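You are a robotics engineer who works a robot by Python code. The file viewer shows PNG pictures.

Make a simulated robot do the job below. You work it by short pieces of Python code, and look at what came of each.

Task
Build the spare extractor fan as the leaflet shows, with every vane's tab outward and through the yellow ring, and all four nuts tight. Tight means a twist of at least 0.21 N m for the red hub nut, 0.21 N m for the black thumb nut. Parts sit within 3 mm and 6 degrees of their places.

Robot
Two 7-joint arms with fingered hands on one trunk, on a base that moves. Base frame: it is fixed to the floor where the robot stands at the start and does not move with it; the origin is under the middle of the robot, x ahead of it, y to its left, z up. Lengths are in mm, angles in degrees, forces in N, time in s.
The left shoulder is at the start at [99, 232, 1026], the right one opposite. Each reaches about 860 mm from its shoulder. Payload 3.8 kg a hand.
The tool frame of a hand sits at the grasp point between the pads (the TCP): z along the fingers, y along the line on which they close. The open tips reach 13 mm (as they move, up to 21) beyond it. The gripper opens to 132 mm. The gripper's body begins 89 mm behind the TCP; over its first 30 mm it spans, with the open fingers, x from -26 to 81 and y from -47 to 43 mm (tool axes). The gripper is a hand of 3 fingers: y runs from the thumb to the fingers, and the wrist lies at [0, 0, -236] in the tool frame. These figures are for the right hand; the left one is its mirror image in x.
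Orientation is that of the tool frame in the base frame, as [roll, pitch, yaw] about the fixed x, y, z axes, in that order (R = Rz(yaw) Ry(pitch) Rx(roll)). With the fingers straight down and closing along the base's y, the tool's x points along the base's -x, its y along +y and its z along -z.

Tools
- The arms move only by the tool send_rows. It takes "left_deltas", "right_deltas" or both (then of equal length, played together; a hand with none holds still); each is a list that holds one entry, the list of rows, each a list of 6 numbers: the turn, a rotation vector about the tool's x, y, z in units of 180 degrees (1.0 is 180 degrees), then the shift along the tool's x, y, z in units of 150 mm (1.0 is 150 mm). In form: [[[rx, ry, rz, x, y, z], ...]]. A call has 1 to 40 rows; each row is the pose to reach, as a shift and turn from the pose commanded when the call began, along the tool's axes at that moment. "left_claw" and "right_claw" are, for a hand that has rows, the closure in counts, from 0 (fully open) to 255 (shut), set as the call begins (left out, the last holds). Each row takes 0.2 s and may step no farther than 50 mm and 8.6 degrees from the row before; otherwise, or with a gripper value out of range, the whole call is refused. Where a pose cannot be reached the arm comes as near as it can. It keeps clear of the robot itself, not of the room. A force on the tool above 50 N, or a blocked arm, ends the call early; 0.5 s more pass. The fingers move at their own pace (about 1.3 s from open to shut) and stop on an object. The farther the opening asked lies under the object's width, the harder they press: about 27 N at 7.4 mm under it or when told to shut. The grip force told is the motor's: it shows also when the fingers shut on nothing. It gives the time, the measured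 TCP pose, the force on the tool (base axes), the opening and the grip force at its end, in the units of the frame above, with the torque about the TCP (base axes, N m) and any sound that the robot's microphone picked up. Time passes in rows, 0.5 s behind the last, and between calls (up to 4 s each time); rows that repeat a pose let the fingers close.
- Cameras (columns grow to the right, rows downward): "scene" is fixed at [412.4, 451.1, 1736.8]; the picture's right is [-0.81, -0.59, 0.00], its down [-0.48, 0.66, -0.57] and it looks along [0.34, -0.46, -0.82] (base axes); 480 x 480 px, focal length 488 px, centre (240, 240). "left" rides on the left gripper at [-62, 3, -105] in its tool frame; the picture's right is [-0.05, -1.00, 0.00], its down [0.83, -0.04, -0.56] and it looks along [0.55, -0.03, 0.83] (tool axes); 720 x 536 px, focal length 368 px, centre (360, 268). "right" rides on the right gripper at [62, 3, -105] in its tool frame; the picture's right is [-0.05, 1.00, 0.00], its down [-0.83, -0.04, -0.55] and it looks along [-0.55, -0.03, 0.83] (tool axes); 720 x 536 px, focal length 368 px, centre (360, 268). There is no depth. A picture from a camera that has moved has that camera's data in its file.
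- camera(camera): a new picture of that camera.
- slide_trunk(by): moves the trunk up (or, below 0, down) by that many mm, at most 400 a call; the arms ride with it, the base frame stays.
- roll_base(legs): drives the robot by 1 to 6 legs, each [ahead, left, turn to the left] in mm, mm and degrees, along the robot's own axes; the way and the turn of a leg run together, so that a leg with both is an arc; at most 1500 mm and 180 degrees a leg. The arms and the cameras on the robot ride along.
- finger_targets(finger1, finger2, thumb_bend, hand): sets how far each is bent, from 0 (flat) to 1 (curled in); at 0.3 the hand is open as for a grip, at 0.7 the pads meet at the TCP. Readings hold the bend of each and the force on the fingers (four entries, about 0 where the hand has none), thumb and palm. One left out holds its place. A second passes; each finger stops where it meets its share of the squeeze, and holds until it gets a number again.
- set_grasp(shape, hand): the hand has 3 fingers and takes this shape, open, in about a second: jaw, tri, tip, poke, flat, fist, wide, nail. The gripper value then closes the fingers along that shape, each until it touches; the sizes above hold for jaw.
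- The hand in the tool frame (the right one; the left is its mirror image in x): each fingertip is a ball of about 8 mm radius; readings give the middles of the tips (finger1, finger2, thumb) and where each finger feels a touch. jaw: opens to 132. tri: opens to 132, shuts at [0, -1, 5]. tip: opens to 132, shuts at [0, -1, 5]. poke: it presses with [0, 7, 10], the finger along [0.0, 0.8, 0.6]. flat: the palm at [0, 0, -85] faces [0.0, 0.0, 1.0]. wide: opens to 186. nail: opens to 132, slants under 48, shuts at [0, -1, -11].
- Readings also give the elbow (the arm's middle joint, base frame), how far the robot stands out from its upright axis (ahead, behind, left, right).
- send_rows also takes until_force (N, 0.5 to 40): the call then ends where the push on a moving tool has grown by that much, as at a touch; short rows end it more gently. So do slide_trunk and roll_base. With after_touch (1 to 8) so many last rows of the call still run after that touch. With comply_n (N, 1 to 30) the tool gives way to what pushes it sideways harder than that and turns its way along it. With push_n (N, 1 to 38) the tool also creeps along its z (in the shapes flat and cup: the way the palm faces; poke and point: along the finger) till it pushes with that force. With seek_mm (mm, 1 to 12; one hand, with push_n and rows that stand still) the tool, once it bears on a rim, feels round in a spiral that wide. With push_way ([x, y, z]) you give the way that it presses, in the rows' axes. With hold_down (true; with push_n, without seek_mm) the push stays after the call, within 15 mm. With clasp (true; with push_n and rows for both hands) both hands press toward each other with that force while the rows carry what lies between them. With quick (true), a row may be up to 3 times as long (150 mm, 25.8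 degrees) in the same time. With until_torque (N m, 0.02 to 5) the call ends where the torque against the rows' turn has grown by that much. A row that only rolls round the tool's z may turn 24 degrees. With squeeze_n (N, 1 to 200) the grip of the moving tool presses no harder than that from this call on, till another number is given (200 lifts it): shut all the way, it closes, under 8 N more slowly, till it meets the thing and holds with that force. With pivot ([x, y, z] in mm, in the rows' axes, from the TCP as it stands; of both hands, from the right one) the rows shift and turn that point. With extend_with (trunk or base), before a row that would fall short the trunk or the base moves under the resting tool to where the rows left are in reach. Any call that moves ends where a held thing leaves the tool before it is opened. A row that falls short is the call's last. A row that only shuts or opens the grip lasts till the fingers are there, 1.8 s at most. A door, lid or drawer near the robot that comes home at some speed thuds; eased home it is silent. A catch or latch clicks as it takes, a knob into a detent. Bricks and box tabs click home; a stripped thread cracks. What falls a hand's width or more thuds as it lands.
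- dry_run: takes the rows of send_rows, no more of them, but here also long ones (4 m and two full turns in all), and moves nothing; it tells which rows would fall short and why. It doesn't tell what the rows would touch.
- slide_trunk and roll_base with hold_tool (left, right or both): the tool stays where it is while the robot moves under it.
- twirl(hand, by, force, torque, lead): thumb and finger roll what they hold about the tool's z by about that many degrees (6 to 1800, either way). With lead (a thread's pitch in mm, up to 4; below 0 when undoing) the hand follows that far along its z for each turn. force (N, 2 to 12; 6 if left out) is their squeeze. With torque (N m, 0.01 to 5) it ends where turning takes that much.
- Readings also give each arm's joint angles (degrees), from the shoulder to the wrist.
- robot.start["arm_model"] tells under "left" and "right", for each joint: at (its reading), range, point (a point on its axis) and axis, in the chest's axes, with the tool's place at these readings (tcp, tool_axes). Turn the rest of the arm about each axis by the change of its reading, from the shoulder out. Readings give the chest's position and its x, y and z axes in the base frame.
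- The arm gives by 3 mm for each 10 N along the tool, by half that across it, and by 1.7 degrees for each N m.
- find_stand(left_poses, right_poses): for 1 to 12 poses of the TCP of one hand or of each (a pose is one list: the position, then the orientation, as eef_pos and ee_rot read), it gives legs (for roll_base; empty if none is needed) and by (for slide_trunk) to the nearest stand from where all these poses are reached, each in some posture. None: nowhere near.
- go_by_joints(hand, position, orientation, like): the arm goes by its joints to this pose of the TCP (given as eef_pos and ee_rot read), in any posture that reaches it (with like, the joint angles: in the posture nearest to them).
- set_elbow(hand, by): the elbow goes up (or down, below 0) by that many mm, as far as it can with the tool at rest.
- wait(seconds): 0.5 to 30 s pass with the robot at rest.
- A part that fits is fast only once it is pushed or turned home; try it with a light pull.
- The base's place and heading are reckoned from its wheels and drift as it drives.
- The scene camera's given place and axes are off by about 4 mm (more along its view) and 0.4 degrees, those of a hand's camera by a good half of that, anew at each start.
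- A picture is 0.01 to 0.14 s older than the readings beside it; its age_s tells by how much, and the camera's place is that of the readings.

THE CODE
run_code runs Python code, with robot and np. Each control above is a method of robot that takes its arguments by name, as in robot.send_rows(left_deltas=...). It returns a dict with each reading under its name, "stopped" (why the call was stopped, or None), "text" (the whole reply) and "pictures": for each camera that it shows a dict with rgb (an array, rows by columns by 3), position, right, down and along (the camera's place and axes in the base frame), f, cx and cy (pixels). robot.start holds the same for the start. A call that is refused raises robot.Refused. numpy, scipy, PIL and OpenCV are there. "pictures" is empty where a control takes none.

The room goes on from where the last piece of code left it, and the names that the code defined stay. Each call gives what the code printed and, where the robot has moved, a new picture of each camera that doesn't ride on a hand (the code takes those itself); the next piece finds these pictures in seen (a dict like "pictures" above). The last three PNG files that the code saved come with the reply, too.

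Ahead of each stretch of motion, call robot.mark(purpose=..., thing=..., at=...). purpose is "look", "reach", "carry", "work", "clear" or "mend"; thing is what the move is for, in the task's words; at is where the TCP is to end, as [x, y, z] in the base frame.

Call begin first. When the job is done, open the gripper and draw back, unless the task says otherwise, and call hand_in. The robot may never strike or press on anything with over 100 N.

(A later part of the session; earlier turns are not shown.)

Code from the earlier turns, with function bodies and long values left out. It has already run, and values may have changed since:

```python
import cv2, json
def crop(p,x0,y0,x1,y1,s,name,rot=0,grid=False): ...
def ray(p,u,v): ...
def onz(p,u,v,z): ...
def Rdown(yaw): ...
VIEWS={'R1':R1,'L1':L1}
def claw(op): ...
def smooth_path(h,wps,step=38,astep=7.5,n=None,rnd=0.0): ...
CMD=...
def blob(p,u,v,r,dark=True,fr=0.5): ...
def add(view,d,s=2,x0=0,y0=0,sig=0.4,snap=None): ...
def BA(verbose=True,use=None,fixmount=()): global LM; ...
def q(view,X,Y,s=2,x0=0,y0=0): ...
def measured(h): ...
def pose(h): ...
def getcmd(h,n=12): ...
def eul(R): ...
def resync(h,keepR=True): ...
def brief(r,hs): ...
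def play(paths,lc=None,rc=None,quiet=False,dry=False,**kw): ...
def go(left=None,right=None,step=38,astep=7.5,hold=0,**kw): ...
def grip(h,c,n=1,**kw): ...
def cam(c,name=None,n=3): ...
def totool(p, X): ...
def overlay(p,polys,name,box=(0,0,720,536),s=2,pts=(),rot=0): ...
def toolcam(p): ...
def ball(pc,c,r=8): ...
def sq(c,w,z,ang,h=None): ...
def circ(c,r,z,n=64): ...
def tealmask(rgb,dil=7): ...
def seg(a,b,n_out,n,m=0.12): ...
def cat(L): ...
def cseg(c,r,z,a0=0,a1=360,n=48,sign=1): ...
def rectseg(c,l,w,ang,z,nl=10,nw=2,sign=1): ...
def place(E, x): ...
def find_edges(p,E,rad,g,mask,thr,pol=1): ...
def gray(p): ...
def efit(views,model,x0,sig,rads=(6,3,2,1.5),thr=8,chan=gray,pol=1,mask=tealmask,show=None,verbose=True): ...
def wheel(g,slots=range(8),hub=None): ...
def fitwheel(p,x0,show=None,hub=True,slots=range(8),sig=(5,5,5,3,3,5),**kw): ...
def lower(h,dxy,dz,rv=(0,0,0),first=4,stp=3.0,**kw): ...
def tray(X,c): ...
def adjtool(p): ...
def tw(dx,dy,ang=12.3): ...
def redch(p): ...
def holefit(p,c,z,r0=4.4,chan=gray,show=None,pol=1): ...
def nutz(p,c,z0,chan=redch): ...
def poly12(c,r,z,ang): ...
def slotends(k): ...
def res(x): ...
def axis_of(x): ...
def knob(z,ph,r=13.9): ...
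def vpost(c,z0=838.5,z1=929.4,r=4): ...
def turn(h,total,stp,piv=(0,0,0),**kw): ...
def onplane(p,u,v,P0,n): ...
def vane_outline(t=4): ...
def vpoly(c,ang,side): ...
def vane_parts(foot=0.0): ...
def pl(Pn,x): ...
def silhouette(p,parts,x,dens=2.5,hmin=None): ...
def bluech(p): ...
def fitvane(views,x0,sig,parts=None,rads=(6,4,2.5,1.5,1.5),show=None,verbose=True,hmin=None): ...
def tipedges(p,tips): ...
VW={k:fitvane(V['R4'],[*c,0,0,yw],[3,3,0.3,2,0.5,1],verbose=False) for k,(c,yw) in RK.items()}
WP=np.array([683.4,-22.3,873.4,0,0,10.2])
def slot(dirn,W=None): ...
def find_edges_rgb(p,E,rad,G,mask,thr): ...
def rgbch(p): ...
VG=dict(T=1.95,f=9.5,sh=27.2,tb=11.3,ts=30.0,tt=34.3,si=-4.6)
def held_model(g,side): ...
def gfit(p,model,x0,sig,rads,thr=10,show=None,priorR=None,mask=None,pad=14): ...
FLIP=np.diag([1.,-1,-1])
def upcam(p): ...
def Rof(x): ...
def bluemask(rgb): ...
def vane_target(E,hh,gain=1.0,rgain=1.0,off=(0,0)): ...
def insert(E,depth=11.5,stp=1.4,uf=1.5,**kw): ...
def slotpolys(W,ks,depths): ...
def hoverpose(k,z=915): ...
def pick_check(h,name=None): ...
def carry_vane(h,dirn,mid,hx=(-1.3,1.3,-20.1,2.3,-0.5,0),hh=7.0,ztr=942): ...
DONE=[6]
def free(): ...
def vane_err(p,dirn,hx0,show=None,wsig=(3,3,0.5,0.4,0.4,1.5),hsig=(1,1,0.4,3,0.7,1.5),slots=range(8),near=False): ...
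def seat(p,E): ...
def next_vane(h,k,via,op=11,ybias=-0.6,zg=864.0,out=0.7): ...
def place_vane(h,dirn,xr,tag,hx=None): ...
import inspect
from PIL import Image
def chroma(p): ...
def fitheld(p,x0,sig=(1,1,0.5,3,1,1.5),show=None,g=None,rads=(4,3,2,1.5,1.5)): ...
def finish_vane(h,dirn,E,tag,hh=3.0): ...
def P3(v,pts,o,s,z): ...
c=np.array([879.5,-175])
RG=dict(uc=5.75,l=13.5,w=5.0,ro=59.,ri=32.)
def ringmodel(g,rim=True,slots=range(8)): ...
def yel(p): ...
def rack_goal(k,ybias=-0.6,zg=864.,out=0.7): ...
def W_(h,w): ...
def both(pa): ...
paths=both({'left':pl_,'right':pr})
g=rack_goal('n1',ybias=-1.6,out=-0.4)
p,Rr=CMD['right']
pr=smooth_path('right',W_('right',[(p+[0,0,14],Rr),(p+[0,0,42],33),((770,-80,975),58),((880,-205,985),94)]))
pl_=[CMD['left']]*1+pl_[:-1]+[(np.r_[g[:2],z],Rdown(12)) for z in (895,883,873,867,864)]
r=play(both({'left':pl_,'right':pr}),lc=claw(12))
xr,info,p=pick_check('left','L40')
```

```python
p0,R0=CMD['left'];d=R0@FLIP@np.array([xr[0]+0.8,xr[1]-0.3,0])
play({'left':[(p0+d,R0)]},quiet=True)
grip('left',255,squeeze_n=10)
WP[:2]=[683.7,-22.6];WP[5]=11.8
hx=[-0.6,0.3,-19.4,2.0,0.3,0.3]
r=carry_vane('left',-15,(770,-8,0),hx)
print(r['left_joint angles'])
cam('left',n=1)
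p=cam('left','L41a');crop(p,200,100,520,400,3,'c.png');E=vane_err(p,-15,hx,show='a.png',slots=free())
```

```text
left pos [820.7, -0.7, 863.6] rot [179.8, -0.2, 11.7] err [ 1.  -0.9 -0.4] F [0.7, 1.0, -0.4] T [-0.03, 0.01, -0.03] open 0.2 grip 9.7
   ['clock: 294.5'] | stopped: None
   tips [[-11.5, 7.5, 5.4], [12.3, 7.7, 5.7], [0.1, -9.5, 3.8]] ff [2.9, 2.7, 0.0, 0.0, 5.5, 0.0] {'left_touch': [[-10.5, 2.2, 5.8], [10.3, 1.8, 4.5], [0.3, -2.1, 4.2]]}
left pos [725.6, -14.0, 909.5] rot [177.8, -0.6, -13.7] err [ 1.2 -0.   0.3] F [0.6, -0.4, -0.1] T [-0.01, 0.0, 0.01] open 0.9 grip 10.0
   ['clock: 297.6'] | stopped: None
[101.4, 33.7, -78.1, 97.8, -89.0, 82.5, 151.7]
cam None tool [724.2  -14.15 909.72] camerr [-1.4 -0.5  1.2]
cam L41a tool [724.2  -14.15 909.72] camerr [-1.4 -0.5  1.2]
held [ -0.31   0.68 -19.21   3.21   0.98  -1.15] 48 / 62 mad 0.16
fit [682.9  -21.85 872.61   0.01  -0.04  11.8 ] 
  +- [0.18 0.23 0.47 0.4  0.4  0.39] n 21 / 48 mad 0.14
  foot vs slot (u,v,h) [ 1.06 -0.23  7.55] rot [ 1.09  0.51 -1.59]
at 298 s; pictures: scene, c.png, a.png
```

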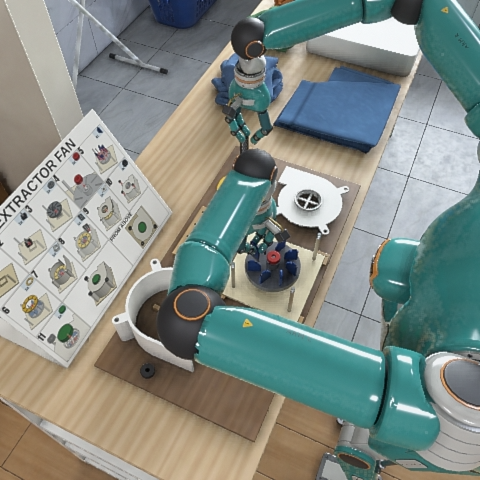

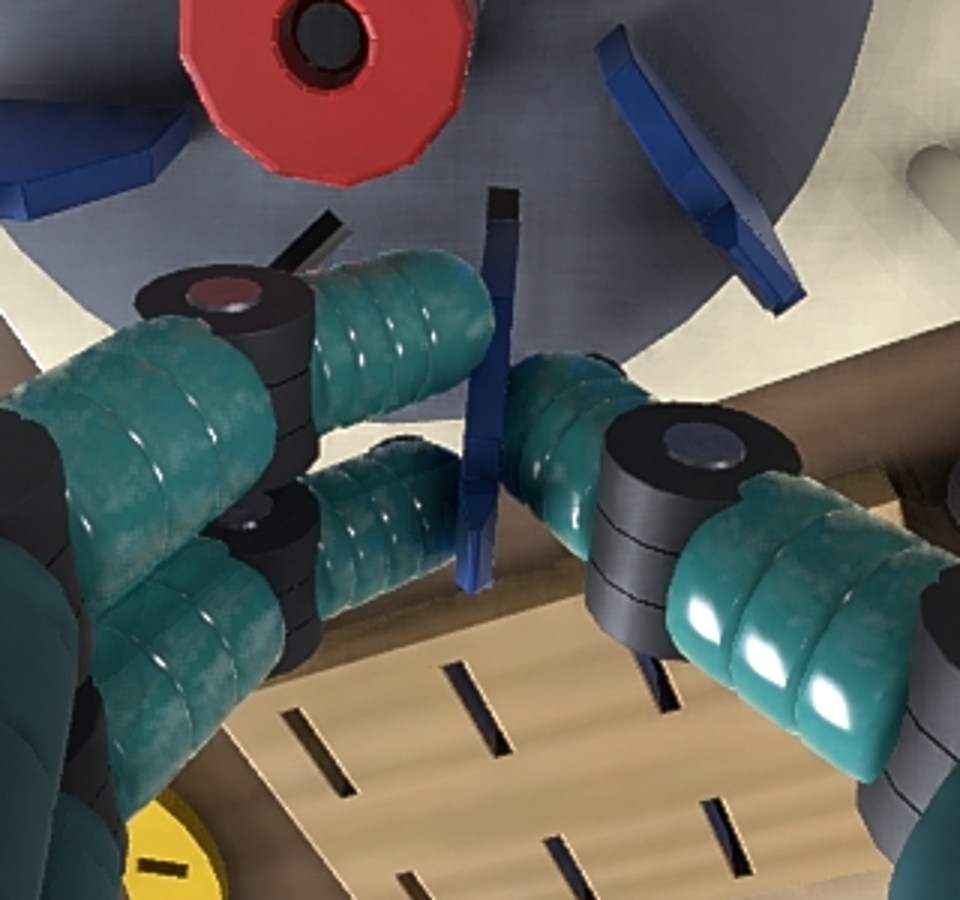

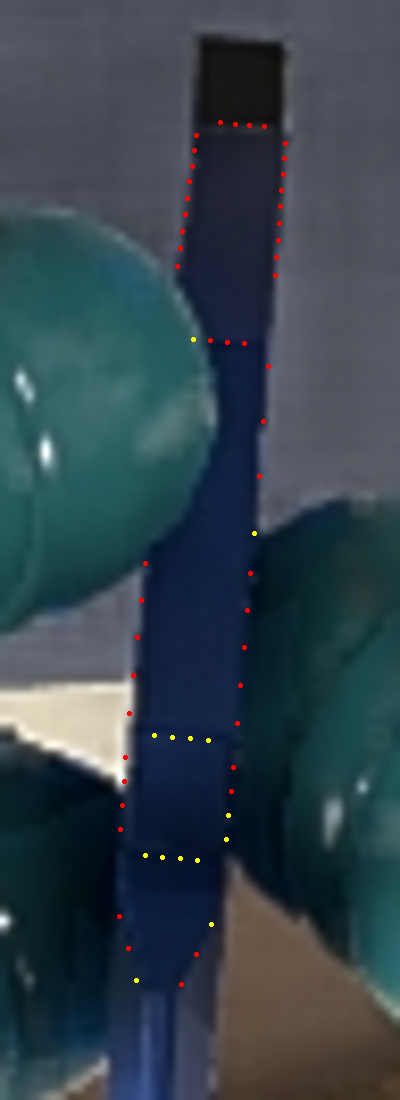

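```python
E,ok=finish_vane('left',-15,E,'L41',3.2)
```

```text
left pos [725.0, -13.2, 905.1] rot [176.4, -1.0, -12.2] err [ 1.7 -0.3  0.3] F [0.8, -0.1, -0.5] T [0.0, -0.01, 0.0] open 0.9 grip 10.3
   ['clock: 298.5'] | stopped: None
cam L41b tool [723.63 -13.27 904.86] camerr [-0.3 -0.8 -0.1]
held [ -0.36   0.82 -19.26   3.47   0.89  -1.14] 45 / 62 mad 0.25
fit [683.03 -21.64 872.54   0.02  -0.01  11.83] 
  +- [0.19 0.26 0.45 0.4  0.4  0.43] n 18 / 48 mad 0.2
  foot vs slot (u,v,h) [ 0.4  -0.24  2.74] rot [ 0.06  0.03 -0.1 ]
left pos [723.8, -13.9, 894.1] rot [176.5, -0.8, -12.2] err [-0.  -1.5 -0.8] F [0.1, 0.5, 0.9] T [0.01, 0.04, -0.02] open 1.0 grip 9.9
   ['clock: 301.2', "stopped in row 11 (left hand): the force on the tool changed by as much as was asked; the commanded pose now lies on the row's line, as far along as the tool got"] | stopped: stopped in row 11 (left hand): the force on the tool changed by as much as was asked; the commanded pose now lies on the row's line, as far along as the tool got
depth 8.262324500097748
cam L41c tool [723.57 -12.95 894.33] camerr [-0.7 -0.4 -1. ]
  wheel [683.24 -21.44 872.55   0.03   0.06  11.12]  shoulder over wheel 29.71245594799973
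at 301 s; pictures: scene, b.png, a.png, c.png
```

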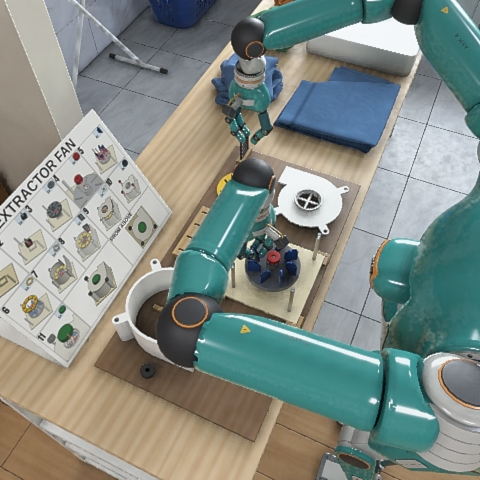

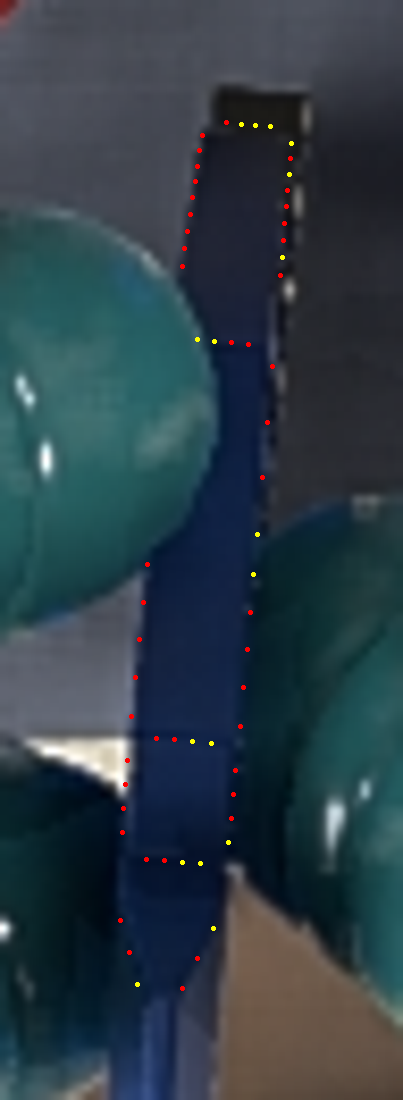

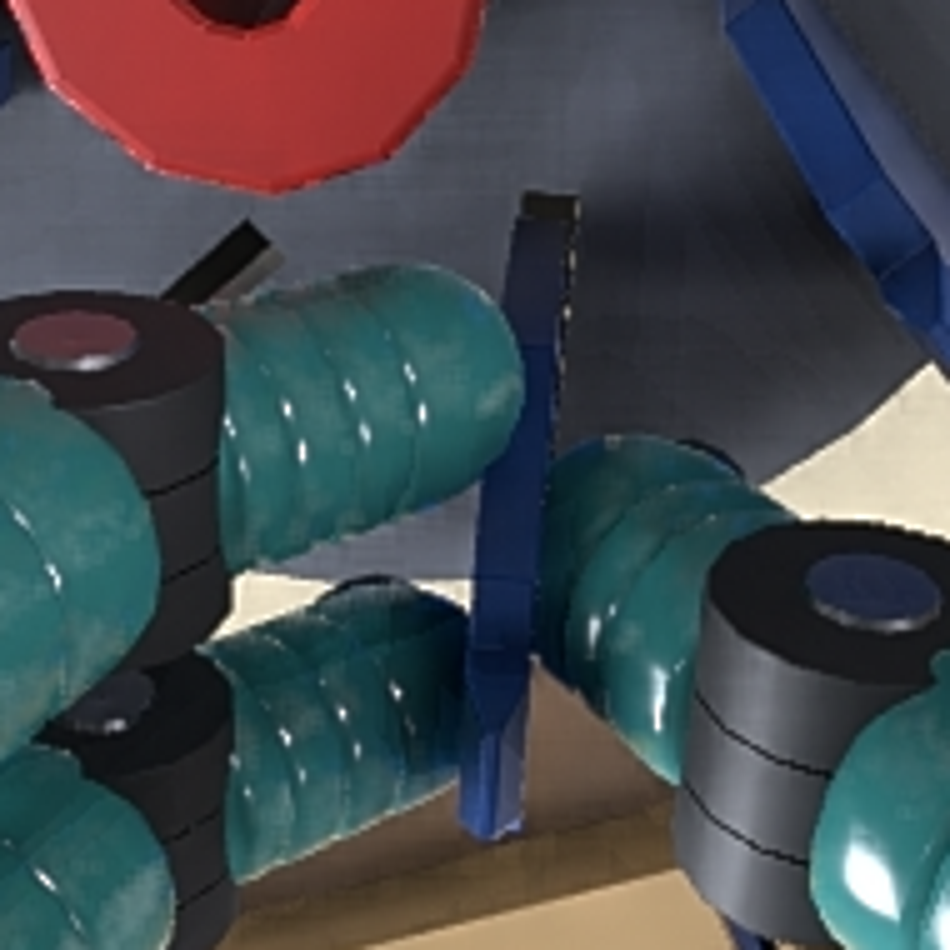

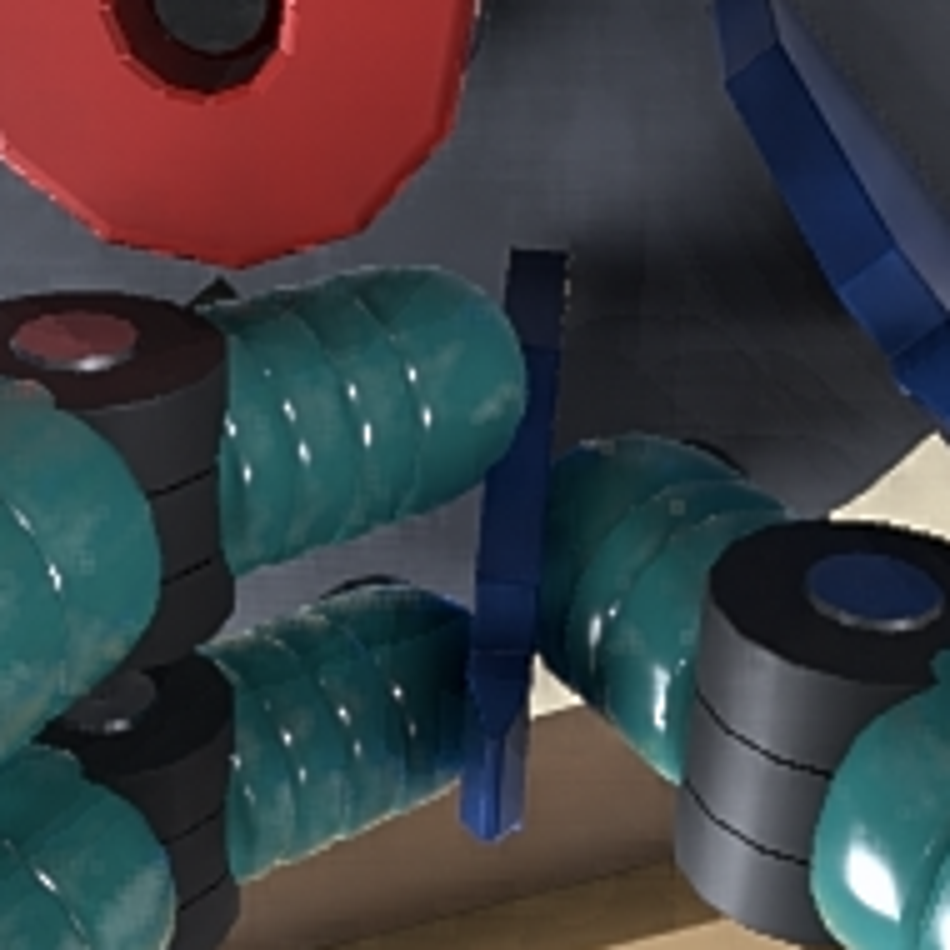

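```python
DONE.append(0)
p=VIEWS['L41c'];pu=upcam(p)
def hit(px,x): 
    d=ray(pu,*px);return pu['position']+d*(x-pu['position'][0])/d[0]
for w in (8,9,10): print(w,hit((275,197.6),-12-w),hit((281.4,270),12-w),'thumb',hit((435,248.6),-w))
# neighbours' points in the vane frame
def vpts(T=2):
    out=[]
    for u in np.arange(-14,14.01,0.5):
        top=min(13+(u+14)/0.64,27.2)
        for h in np.arange(0,top+.01,0.5): out+=[(u,T,h),(u,-T,h)]
        if 0.3<=u<=11.2:
            for h in np.arange(27.2,34.31,0.5):
                f=max(0,(h-30)/4.3)
                if 0.3+1.5*f<=u<=11.2-1.5*f: out+=[(u,T-1.5*f,h),(u,-(T-1.5*f),h)]
    return np.array(out)
VP=vpts();C0=-41*np.array([np.cos(np.radians(25)),np.sin(np.radians(25)),0])
NB=np.vstack([(VP-C0)@Rof([0,0,0,0,0,a]).T+C0 for a in (45,-45)])
def dseg(P,a,b):
    t=np.clip((P-a)@(b-a)/((b-a)@(b-a)),0,1);return np.linalg.norm(P-a-t[:,None]*(b-a),axis=1)
def clear(u0,hb,op,up):
    o={}
    for nm,x,s,kn,R_ in (('in',-12,-1,(16,17),8.3),('out',12,-1,(16,17),8.3),('th',0,1,(11,18),9.5)):
        b=np.array([u0+x,s*(8.5+op/2),hb+up]);k=b+[0,s*kn[0],kn[1]];n=k+[0,s*22,25]
        dc=np.hypot(np.maximum(abs(NB[:,0]-k[0])-9,0),np.maximum(np.hypot(NB[:,1]-k[1],NB[:,2]-k[2])-R_,0))
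        o[nm]=round(float(min((dseg(NB,b,k)-8.3).min(),dc.min(),(dseg(NB,k,n)-9.5).min())),1)
    return o
for hb,u0 in ((14,0.7),(20,2.2),(22,2.9),(23.5,3.4)):
    print(hb,[clear(u0,hb,op,up) for op,up in ((0,0),(6,0),(6,3),(6,5))])
```

```text
8 [-20.   -24.85   9.9 ] [  4.   -24.8    9.51] thumb [-8.   20.32 12.88]
9 [-21.   -24.33  12.2 ] [  3.   -24.47  10.96] thumb [-9.   19.86 14.59]
10 [-22.   -23.82  14.49] [  2.   -24.15  12.41] thumb [-10.    19.4   16.31]
14 [{'in': 0.0, 'out': -0.7, 'th': 4.0}, {'in': -0.6, 'out': -2.5, 'th': 3.5}, {'in': 0.0, 'out': -0.9, 'th': 3.7}, {'in': 0.9, 'out': 0.0, 'th': 4.5}]
20 [{'in': 1.9, 'out': 1.4, 'th': 7.4}, {'in': 1.3, 'out': 0.0, 'th': 6.2}, {'in': 2.5, 'out': 0.6, 'th': 7.6}, {'in': 3.3, 'out': 1.8, 'th': 8.4}]
22 [{'in': 2.8, 'out': 2.5, 'th': 8.5}, {'in': 1.5, 'out': 0.6, 'th': 7.8}, {'in': 2.8, 'out': 2.2, 'th': 9.0}, {'in': 3.9, 'out': 3.6, 'th': 9.8}]
23.5 [{'in': 3.1, 'out': 3.4, 'th': 9.5}, {'in': 1.6, 'out': 1.6, 'th': 8.9}, {'in': 3.3, 'out': 3.5, 'th': 10.1}, {'in': 4.8, 'out': 5.0, 'th': 10.9}]
at 301 s; pictures: none, as the robot has not moved
```

```python
robot.mark(purpose="clear",thing="vane",at=[723.6,-13,934])
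grip('left',claw(9))
paths,c=next_vane('left','n0',[((770,12,942),0)],ybias=-0.3,out=0.0,zg=871.5,op=11)
r=play(paths,lc=c)
p=cam('left','L42');crop(p,200,100,520,400,3,'b.png')
xr,info=gfit(upcam(p),lambda x:place(held_model(dict(VG,f=0),'inner'),x),[-2.9,0.3,-27.6,0,0,0],(1.5,2,0.5,1.5,0.5,1),(7,4,3,2,1.5),show='a.png');print(xr,info)
```

```text
left pos [723.9, -13.8, 893.9] rot [176.5, -0.8, -12.2] err [ 0.1 -1.4 -1. ] F [0.7, 0.1, 0.7] T [0.01, -0.02, 0.0] open 7.9 grip 0.0
   ['clock: 302.2'] | stopped: None
   tips [[-11.3, 12.5, 5.4], [11.9, 11.7, 4.8], [-0.2, -13.1, 3.9]] ff [0.0, 0.1, 0.0, 0.0, 0.0, 0.0] {}
left pos [813.7, 37.7, 871.0] rot [-179.8, 0.3, 11.8] err [-0.1 -0.2 -0.5] F [-0.5, -0.2, -0.6] T [0.02, 0.01, 0.0] open 11.1 grip 0.2
   ['clock: 304.9'] | stopped: None
cam L42 tool [813.66  37.56 871.43] camerr [-0.3 -0.7  0.2]
[ -1.49  -1.14 -27.28  -0.66   0.26   0.35] {'n': 60, 'N': 62, 'mad': 0.32, 'sd': array([0.2 , 0.24, 0.45, 0.44, 0.36, 0.73])}
at 305 s; pictures: scene, b.png, a.png
```

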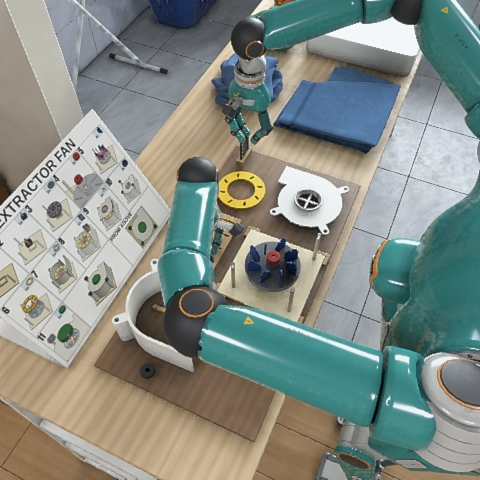

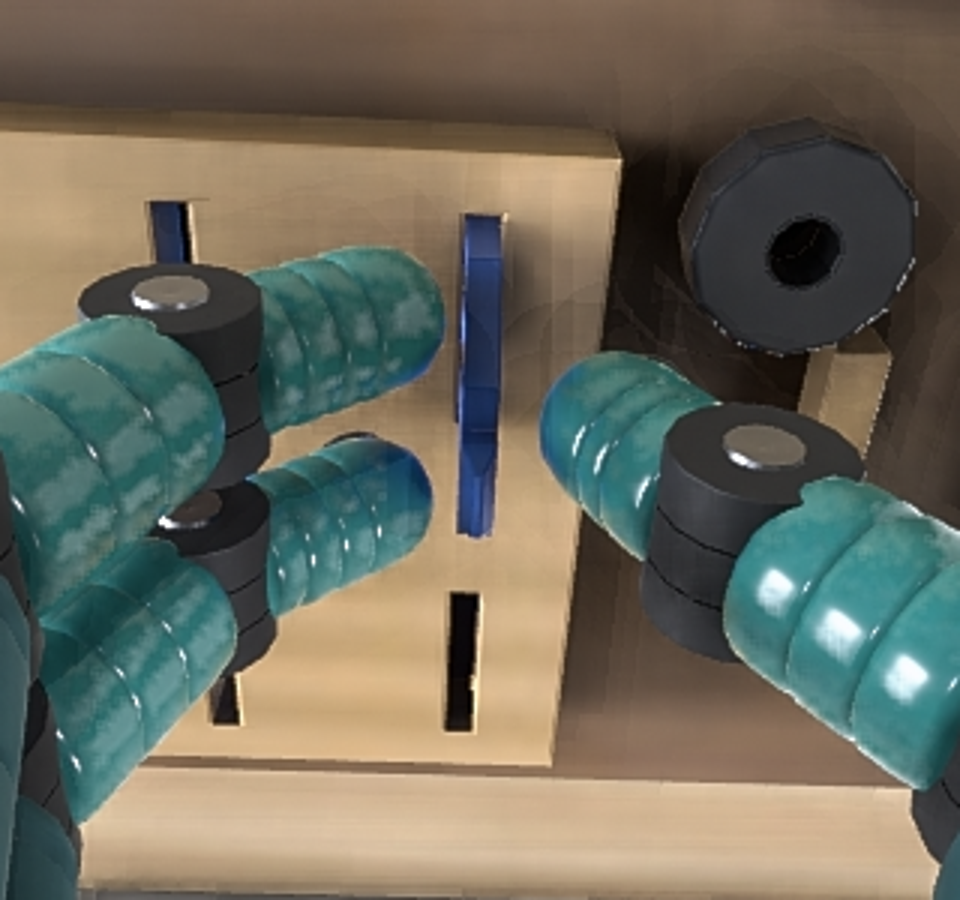

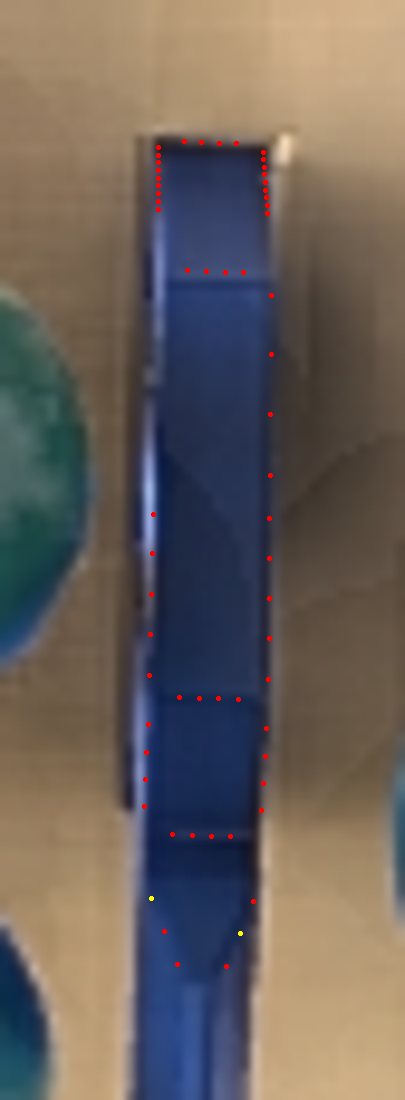

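```python
p0,R0=CMD['left'];d=R0@FLIP@np.array([xr[0]+2.6,xr[1]-0.0,-0.3])
play({'left':[(p0+d,R0)]},quiet=True)
grip('left',255,squeeze_n=10)
cam('left',n=1);p=cam('left','L43');crop(p,260,130,450,320,5,'b.png')
xr,info=gfit(upcam(p),lambda x:place(held_model(dict(VG,f=0),'inner'),x),[-2.6,0.3,-27.0,0,0,0],(1.5,2,0.5,1.5,0.5,1),(5,3,2,1.5),show='a.png');print(xr,info)
```

```text
left pos [814.9, 35.9, 870.4] rot [-179.8, 0.3, 11.8] err [-0.2 -1.1 -0.8] F [0.9, -0.9, -0.1] T [0.0, 0.0, -0.03] open 0.9 grip 10.4
   ['clock: 306.8'] | stopped: None
   tips [[-11.3, 7.6, 4.3], [11.6, 8.1, 4.9], [0.6, -7.3, 4.2]] ff [4.3, 4.2, 0.0, 0.0, 8.1, 0.0] {'left_touch': [[-9.5, 2.3, 6.7], [9.9, 2.6, 4.7], [-0.3, -2.3, 4.6]]}
cam None tool [814.68  36.39 871.04] camerr [-1.1 -0.9  0.1]
cam L43 tool [814.68  36.39 871.04] camerr [-1.1 -0.9  0.1]
[ -2.14   0.72 -26.56   1.46   0.8    0.51] {'n': 51, 'N': 62, 'mad': 0.34, 'sd': array([0.27, 0.24, 0.46, 0.43, 0.39, 0.78])}
at 307 s; pictures: scene, b.png, a.png
```

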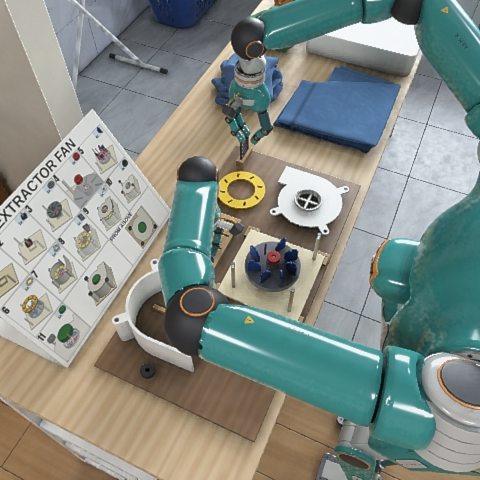

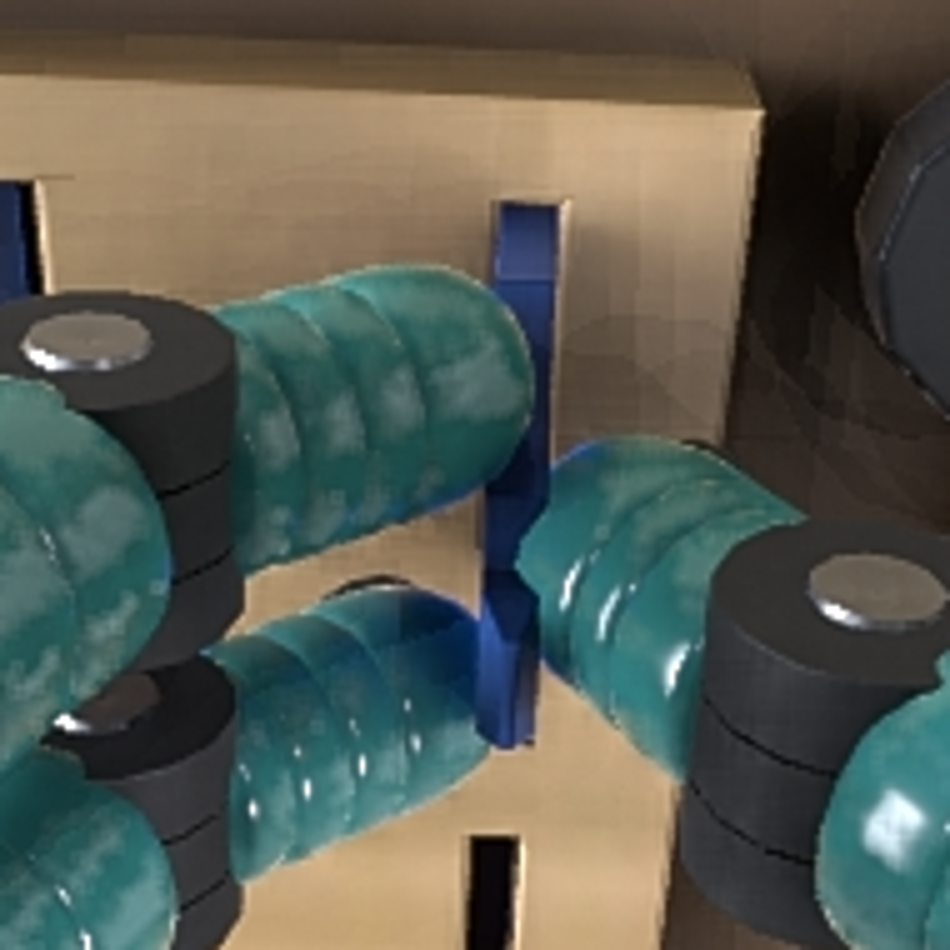

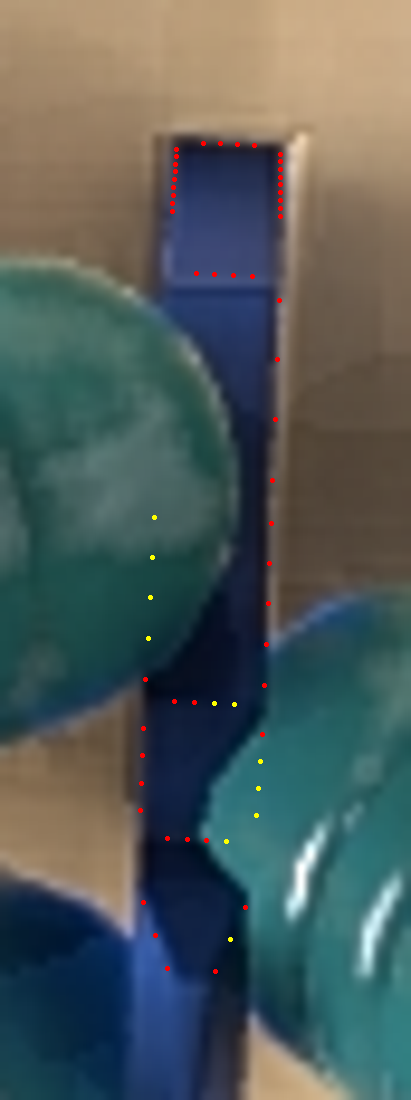

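```python
src=inspect.getsource(held_model).replace('(-14,13)','(-14,14)').replace('(-14,s*T,13)','(-14,s*T,14)').replace('(-9,s*T,20.5)','(-9,s*T,21.2)');exec(src)
WP[:2]=[683.4,-22.0];WP[5]=11.6
hx=[-2.0,0.7,-26.4,2.5,0.8,0.0]
r=carry_vane('left',-58,(765,-5,-23),hx,ztr=950)
cam('left',n=1)
p=cam('left','L44a');crop(p,200,60,520,400,3,'c.png');E=vane_err(p,-58,hx,show='a.png',slots=free(),wsig=(2,2,0.3,0.2,0.2,0.5))
```

```text
left pos [717.7, -46.4, 915.1] rot [177.6, -0.6, -58.4] err [-1.2 -0.7 -1.1] F [0.2, 0.7, -0.1] T [0.01, 0.01, 0.01] open 1.2 grip 10.1
   ['clock: 311.2'] | stopped: None
cam None tool [716.69 -46.88 915.48] camerr [-2.9 -1.5 -0.5]
cam L44a tool [716.69 -46.88 915.48] camerr [-2.9 -1.5 -0.5]
held [ -1.36   2.21 -26.53   5.3   -0.04   1.1 ] 47 / 62 mad 0.16
fit [682.64 -22.31 872.5   -0.     0.    11.52] 
  +- [0.19 0.31 0.3  0.2  0.2  0.51] n 8 / 24 mad 0.17
  foot vs slot (u,v,h) [0.67 0.49 6.08] rot [ 2.91 -0.73  1.16]
at 311 s; pictures: scene, c.png, a.png
```

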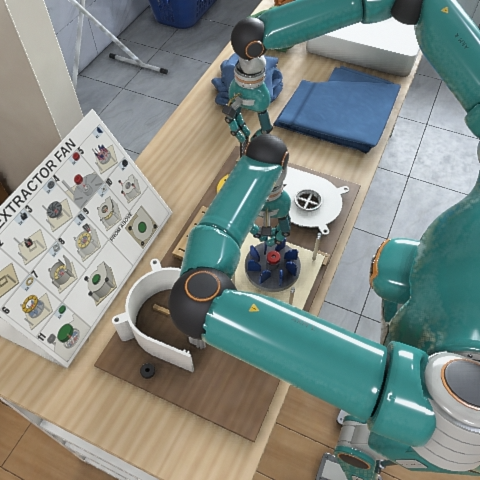

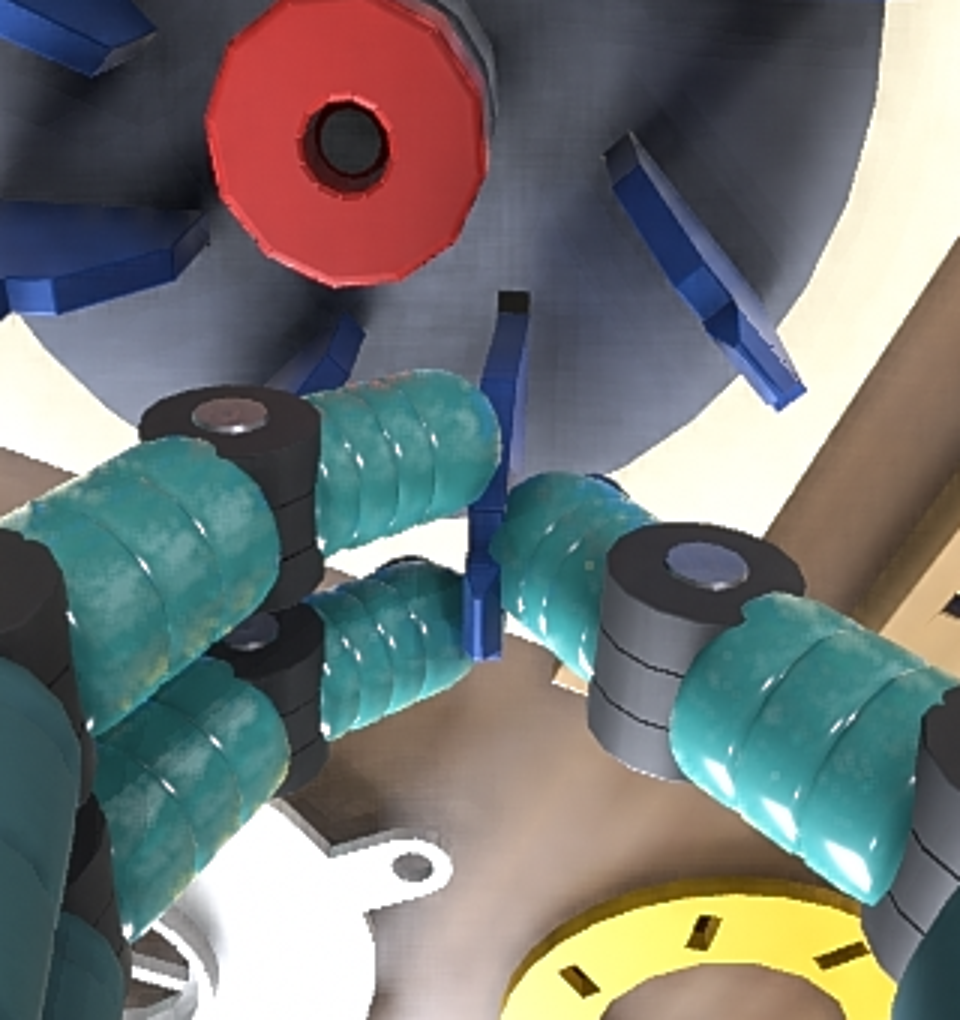

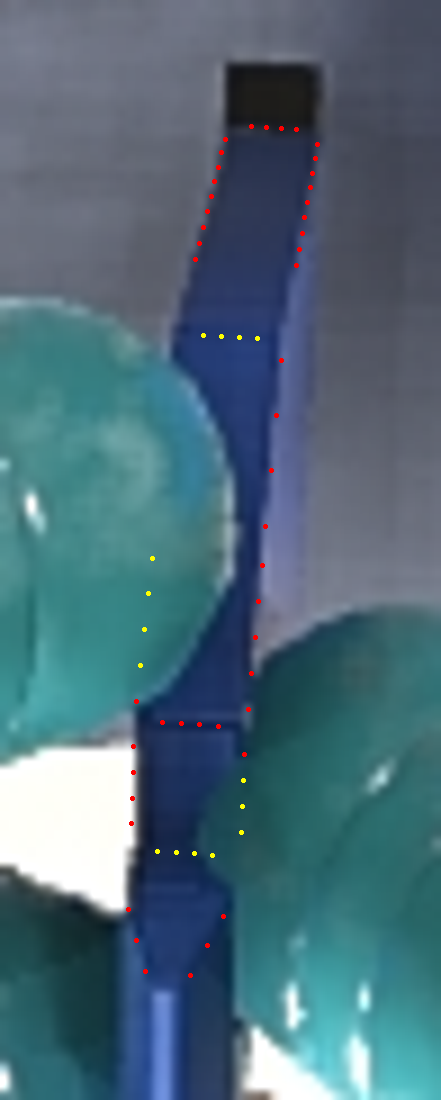

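```python
go(left=[vane_target(E,3.0)],step=4,astep=1.5)
p=cam('left','L44b');E=vane_err(p,-58,E['xh'],show='b.png',slots=free(),near=True,wsig=(2,2,0.3,0.2,0.2,0.5));crop(p,260,130,450,320,5,'a.png')
```

```text
left pos [718.5, -46.4, 912.6] rot [174.6, 0.0, -59.9] err [-1.4 -1.6 -0.6] F [0.7, -0.3, 1.4] T [0.0, 0.01, 0.01] open 0.5 grip 10.6
   ['clock: 312.4'] | stopped: None
cam L44b tool [718.85 -45.23 912.9 ] camerr [-1.9  0.  -0.3]
held [ -1.43   2.62 -26.56   6.25  -0.11   0.77] 19 / 62 mad 0.3
fit [684.13 -21.29 872.5    0.    -0.    11.59] 
  +- [0.31 0.35 0.3  0.2  0.2  0.5 ] n 4 / 24 mad 0.26
  foot vs slot (u,v,h) [0.06 0.04 3.41] rot [ 0.89 -0.19 -0.54]
at 312 s; pictures: scene, b.png, a.png
```

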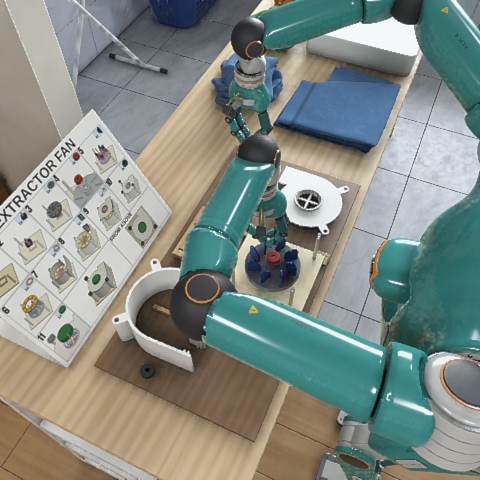

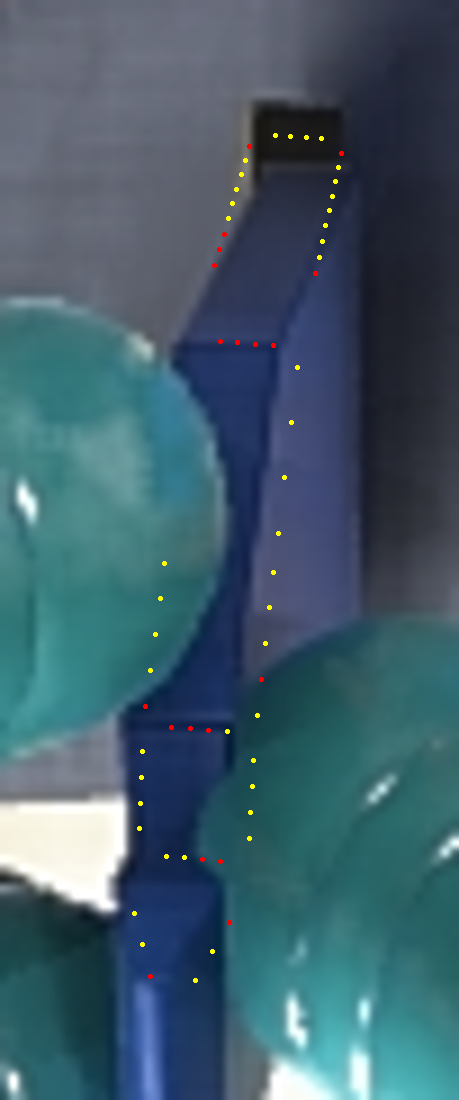

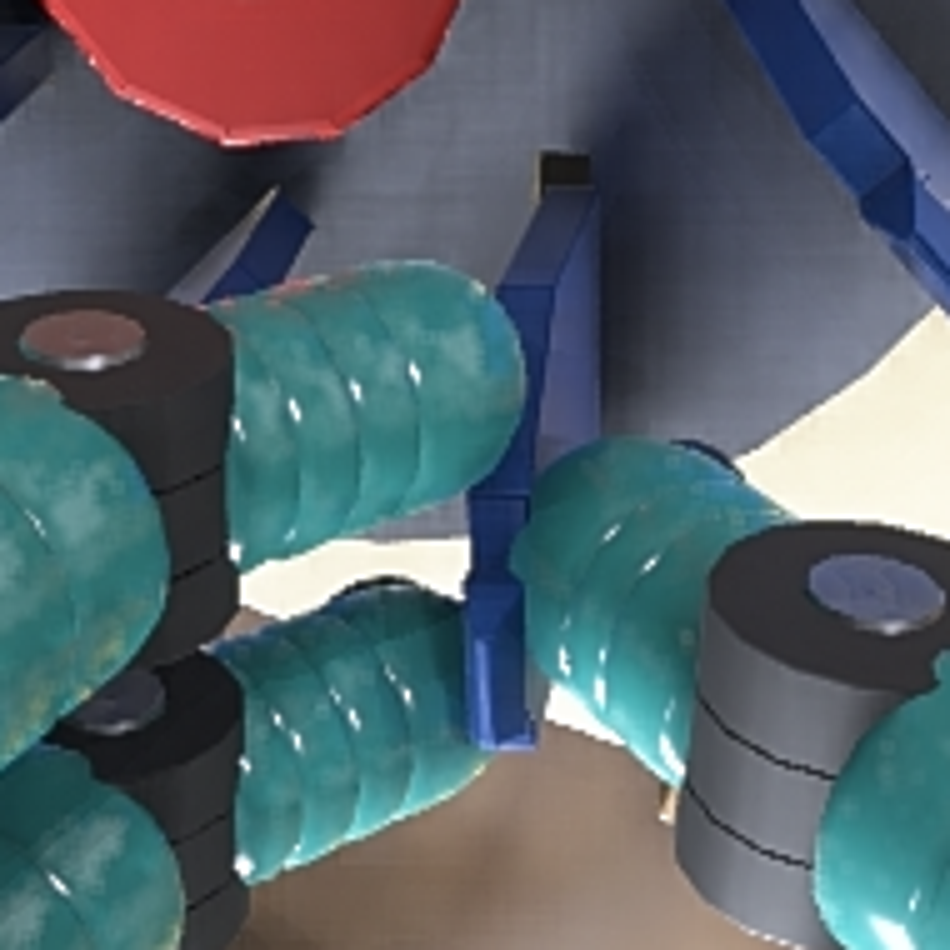

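```python
p=cam('left','L44c')
for v in ('L44b','L44c'):
  for t0 in (8,11):
    E=vane_err(VIEWS[v],-58,[-1.2,3.6,-26.4,t0,-0.5,1],show='b.png',slots=free(),wsig=(2,2,0.3,0.2,0.2,0.5),hsig=(1,2,0.4,4,1.5,2))
crop(p,320,140,400,300,7,'a.png',grid=10)
```

```text
cam L44c tool [718.85 -45.23 912.9 ] camerr [-1.9  0.  -0.3]
held [ -0.66   3.54 -26.37   9.25  -1.94   4.03] 44 / 62 mad 0.16
fit [684.13 -21.29 872.5    0.    -0.    11.59] 
  +- [0.31 0.35 0.3  0.2  0.2  0.5 ] n 4 / 24 mad 0.26
  foot vs slot (u,v,h) [1.18 1.49 3.54] rot [ 3.8  -2.18  2.8 ]
held [ -0.67   3.56 -26.38   9.3   -2.04   4.06] 43 / 62 mad 0.15
fit [684.13 -21.29 872.5    0.    -0.    11.59] 
  +- [0.31 0.35 0.3  0.2  0.2  0.5 ] n 4 / 24 mad 0.26
  foot vs slot (u,v,h) [1.19 1.51 3.53] rot [ 3.84 -2.28  2.84]
held [ -0.66   3.55 -26.35   9.26  -1.9    4.1 ] 44 / 62 mad 0.16
fit [684.13 -21.29 872.5    0.    -0.    11.59] 
  +- [0.31 0.35 0.3  0.2  0.2  0.5 ] n 4 / 24 mad 0.26
  foot vs slot (u,v,h) [1.18 1.5  3.56] rot [ 3.81 -2.14  2.86]
held [ -0.66   3.57 -26.35   9.28  -1.85   4.15] 44 / 62 mad 0.16
fit [684.13 -21.29 872.5    0.    -0.    11.59] 
  +- [0.31 0.35 0.3  0.2  0.2  0.5 ] n 4 / 24 mad 0.26
  foot vs slot (u,v,h) [1.17 1.51 3.56] rot [ 3.83 -2.09  2.92]
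at 312 s; pictures: b.png, a.png
```

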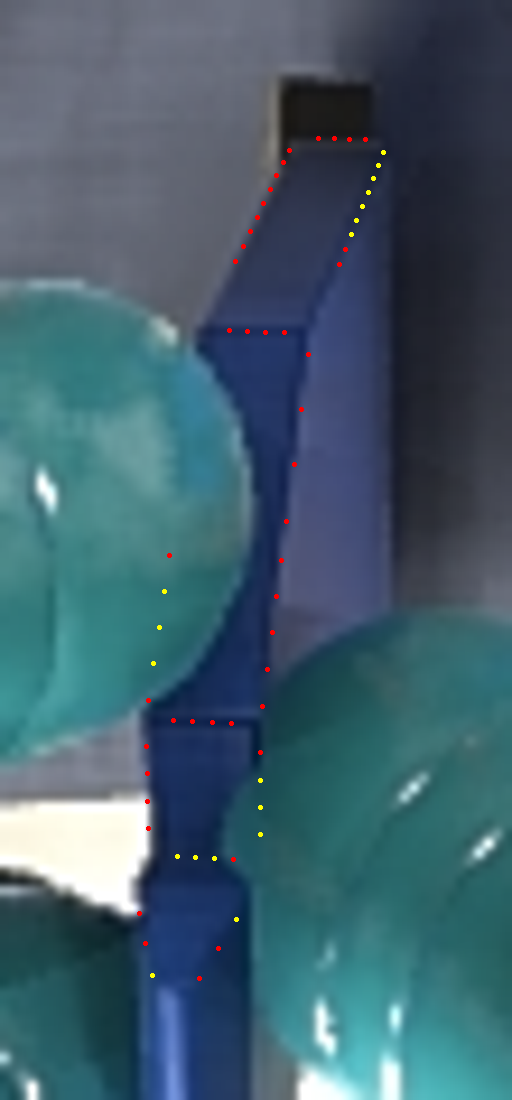

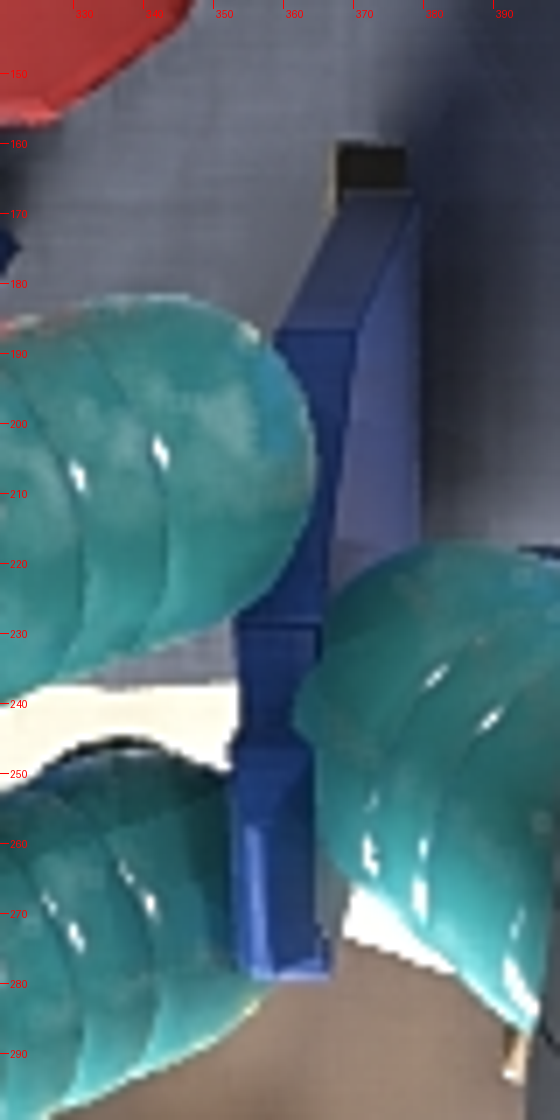

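```python
p1,R1_=vane_target(E,E['d'][2],off=(-0.2,-0.5))
print(p1-CMD['left'][0],eul(R1_))
robot.mark(purpose="carry",thing="vane",at=(p1-[0,0,8.5]).round(1).tolist())
z0=measured('left')[0][2]
r=play({'left':[(p1-[0,0,z],R1_) for z in (0,1.2,2.8,4.6,6.6,8.5)]},until_force=1.6,squeeze_n=5)
print('dz',z0-measured('left')[0][2],r['left_finger forces'],r.get('left_touch'))
p=cam('left','L44d');crop(p,260,110,450,320,5,'a.png')
```

```text
[0.32 0.26 0.01] [170.66   1.83 -62.5 ]
left pos [719.4, -45.0, 904.0] rot [170.6, 1.9, -62.6] err [-0.8 -0.4 -0.7] F [0.1, -0.2, 0.5] T [0.01, 0.01, -0.02] open 0.0 grip 5.2
   ['clock: 313.9'] | stopped: None
dz 8.600000000000023 [2.8, 2.2, 0.0, 0.0, 5.0, 0.0] [[-7.5, 3.3, 7.1], [11.5, 1.9, 4.2], [1.0, -2.2, 4.7]]
cam L44d tool [719.73 -44.7  904.36] camerr [-0.6  0.1 -0.4]
at 314 s; pictures: scene, a.png
```

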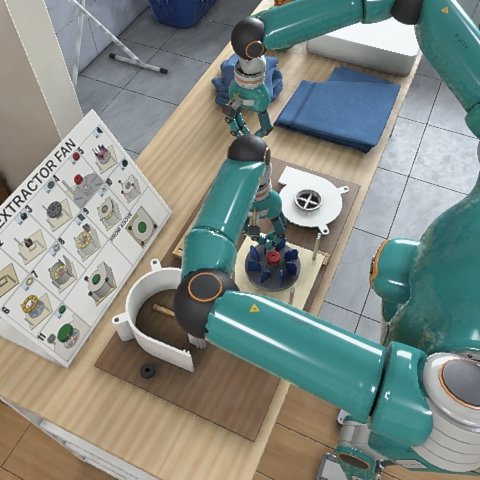

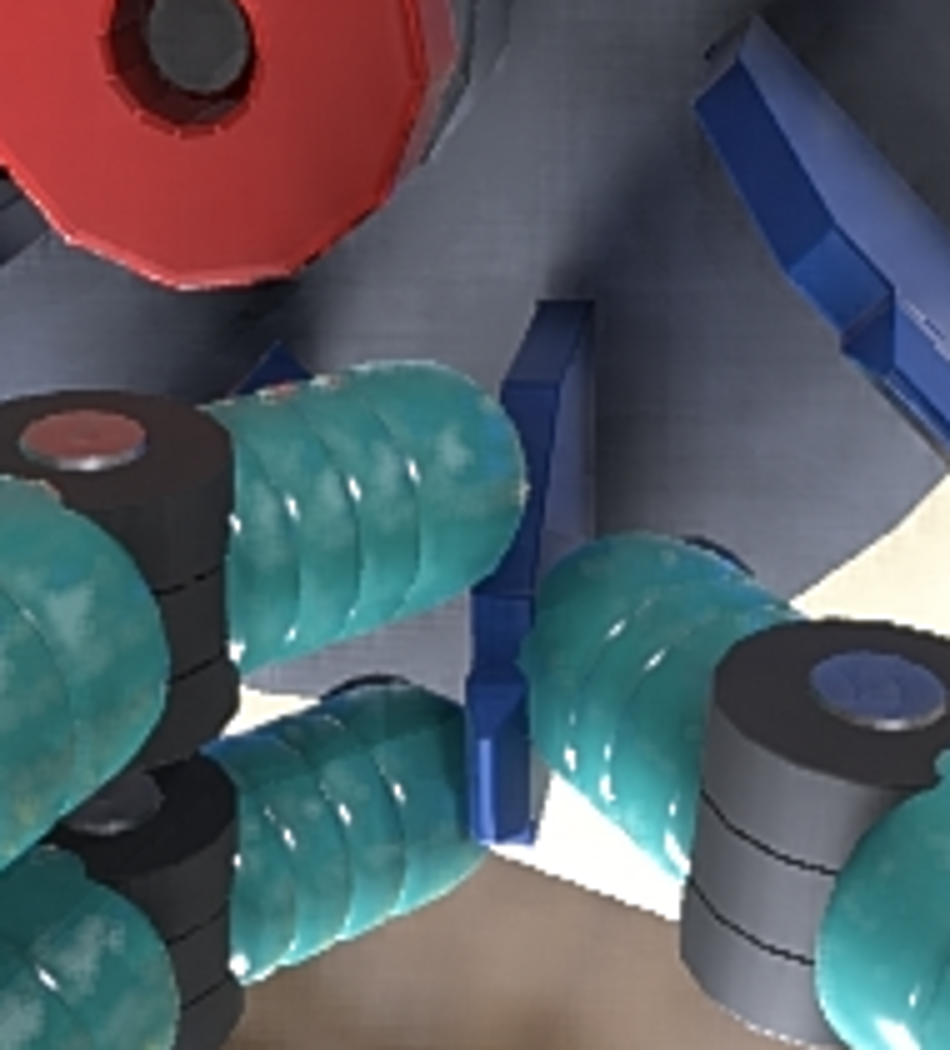

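```python
p1,R1_=CMD['left'];z0=measured('left')[0][2]
r=play({'left':[(p1-[0,0,z],R1_) for z in (1.2,2.4,3.4,4.2)]},until_force=1.3)
print('dz',z0-measured('left')[0][2])
p=cam('left','L44e');crop(p,260,110,450,320,5,'a.png')
robot.mark(purpose="clear",thing="vane",at=(CMD['left'][0]+[0,0,50]).round(1).tolist())
r=grip('left',claw(8))
p=cam('left','L44f');crop(p,260,110,450,320,5,'b.png')
```

```text
left pos [719.2, -44.8, 902.3] rot [170.6, 1.9, -62.6] err [-1.1 -0.2  0.1] F [-0.4, -0.2, 1.2] T [0.03, 0.02, 0.01] open 0.2 grip 4.5
   ['clock: 315.3', "stopped in row 4 (left hand): the force on the tool changed by as much as was asked; the commanded pose now lies on the row's line, as far along as the tool got"] | stopped: stopped in row 4 (left hand): the force on the tool changed by as much as was asked; the commanded pose now lies on the row's line, as far along as the tool got
dz 1.7000000000000455
cam L44e tool [719.73 -44.61 902.18] camerr [-0.7  0.1 -0.1]
left pos [719.3, -44.8, 902.2] rot [170.6, 1.8, -62.6] err [-1.  -0.2  0. ] F [-0.4, -0.2, 0.9] T [-0.03, 0.01, -0.03] open 7.0 grip 0.1
   ['clock: 316.5'] | stopped: None
   tips [[-12.2, 12.4, 6.2], [12.2, 11.9, 5.2], [-0.1, -13.3, 5.2]] ff [0.0, 0.0, 0.0, 0.0, 0.0, 0.0] {}
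cam L44f tool [719.77 -44.62 902.09] camerr [-0.7  0.  -0.3]
at 317 s; pictures: scene, a.png, b.png
```

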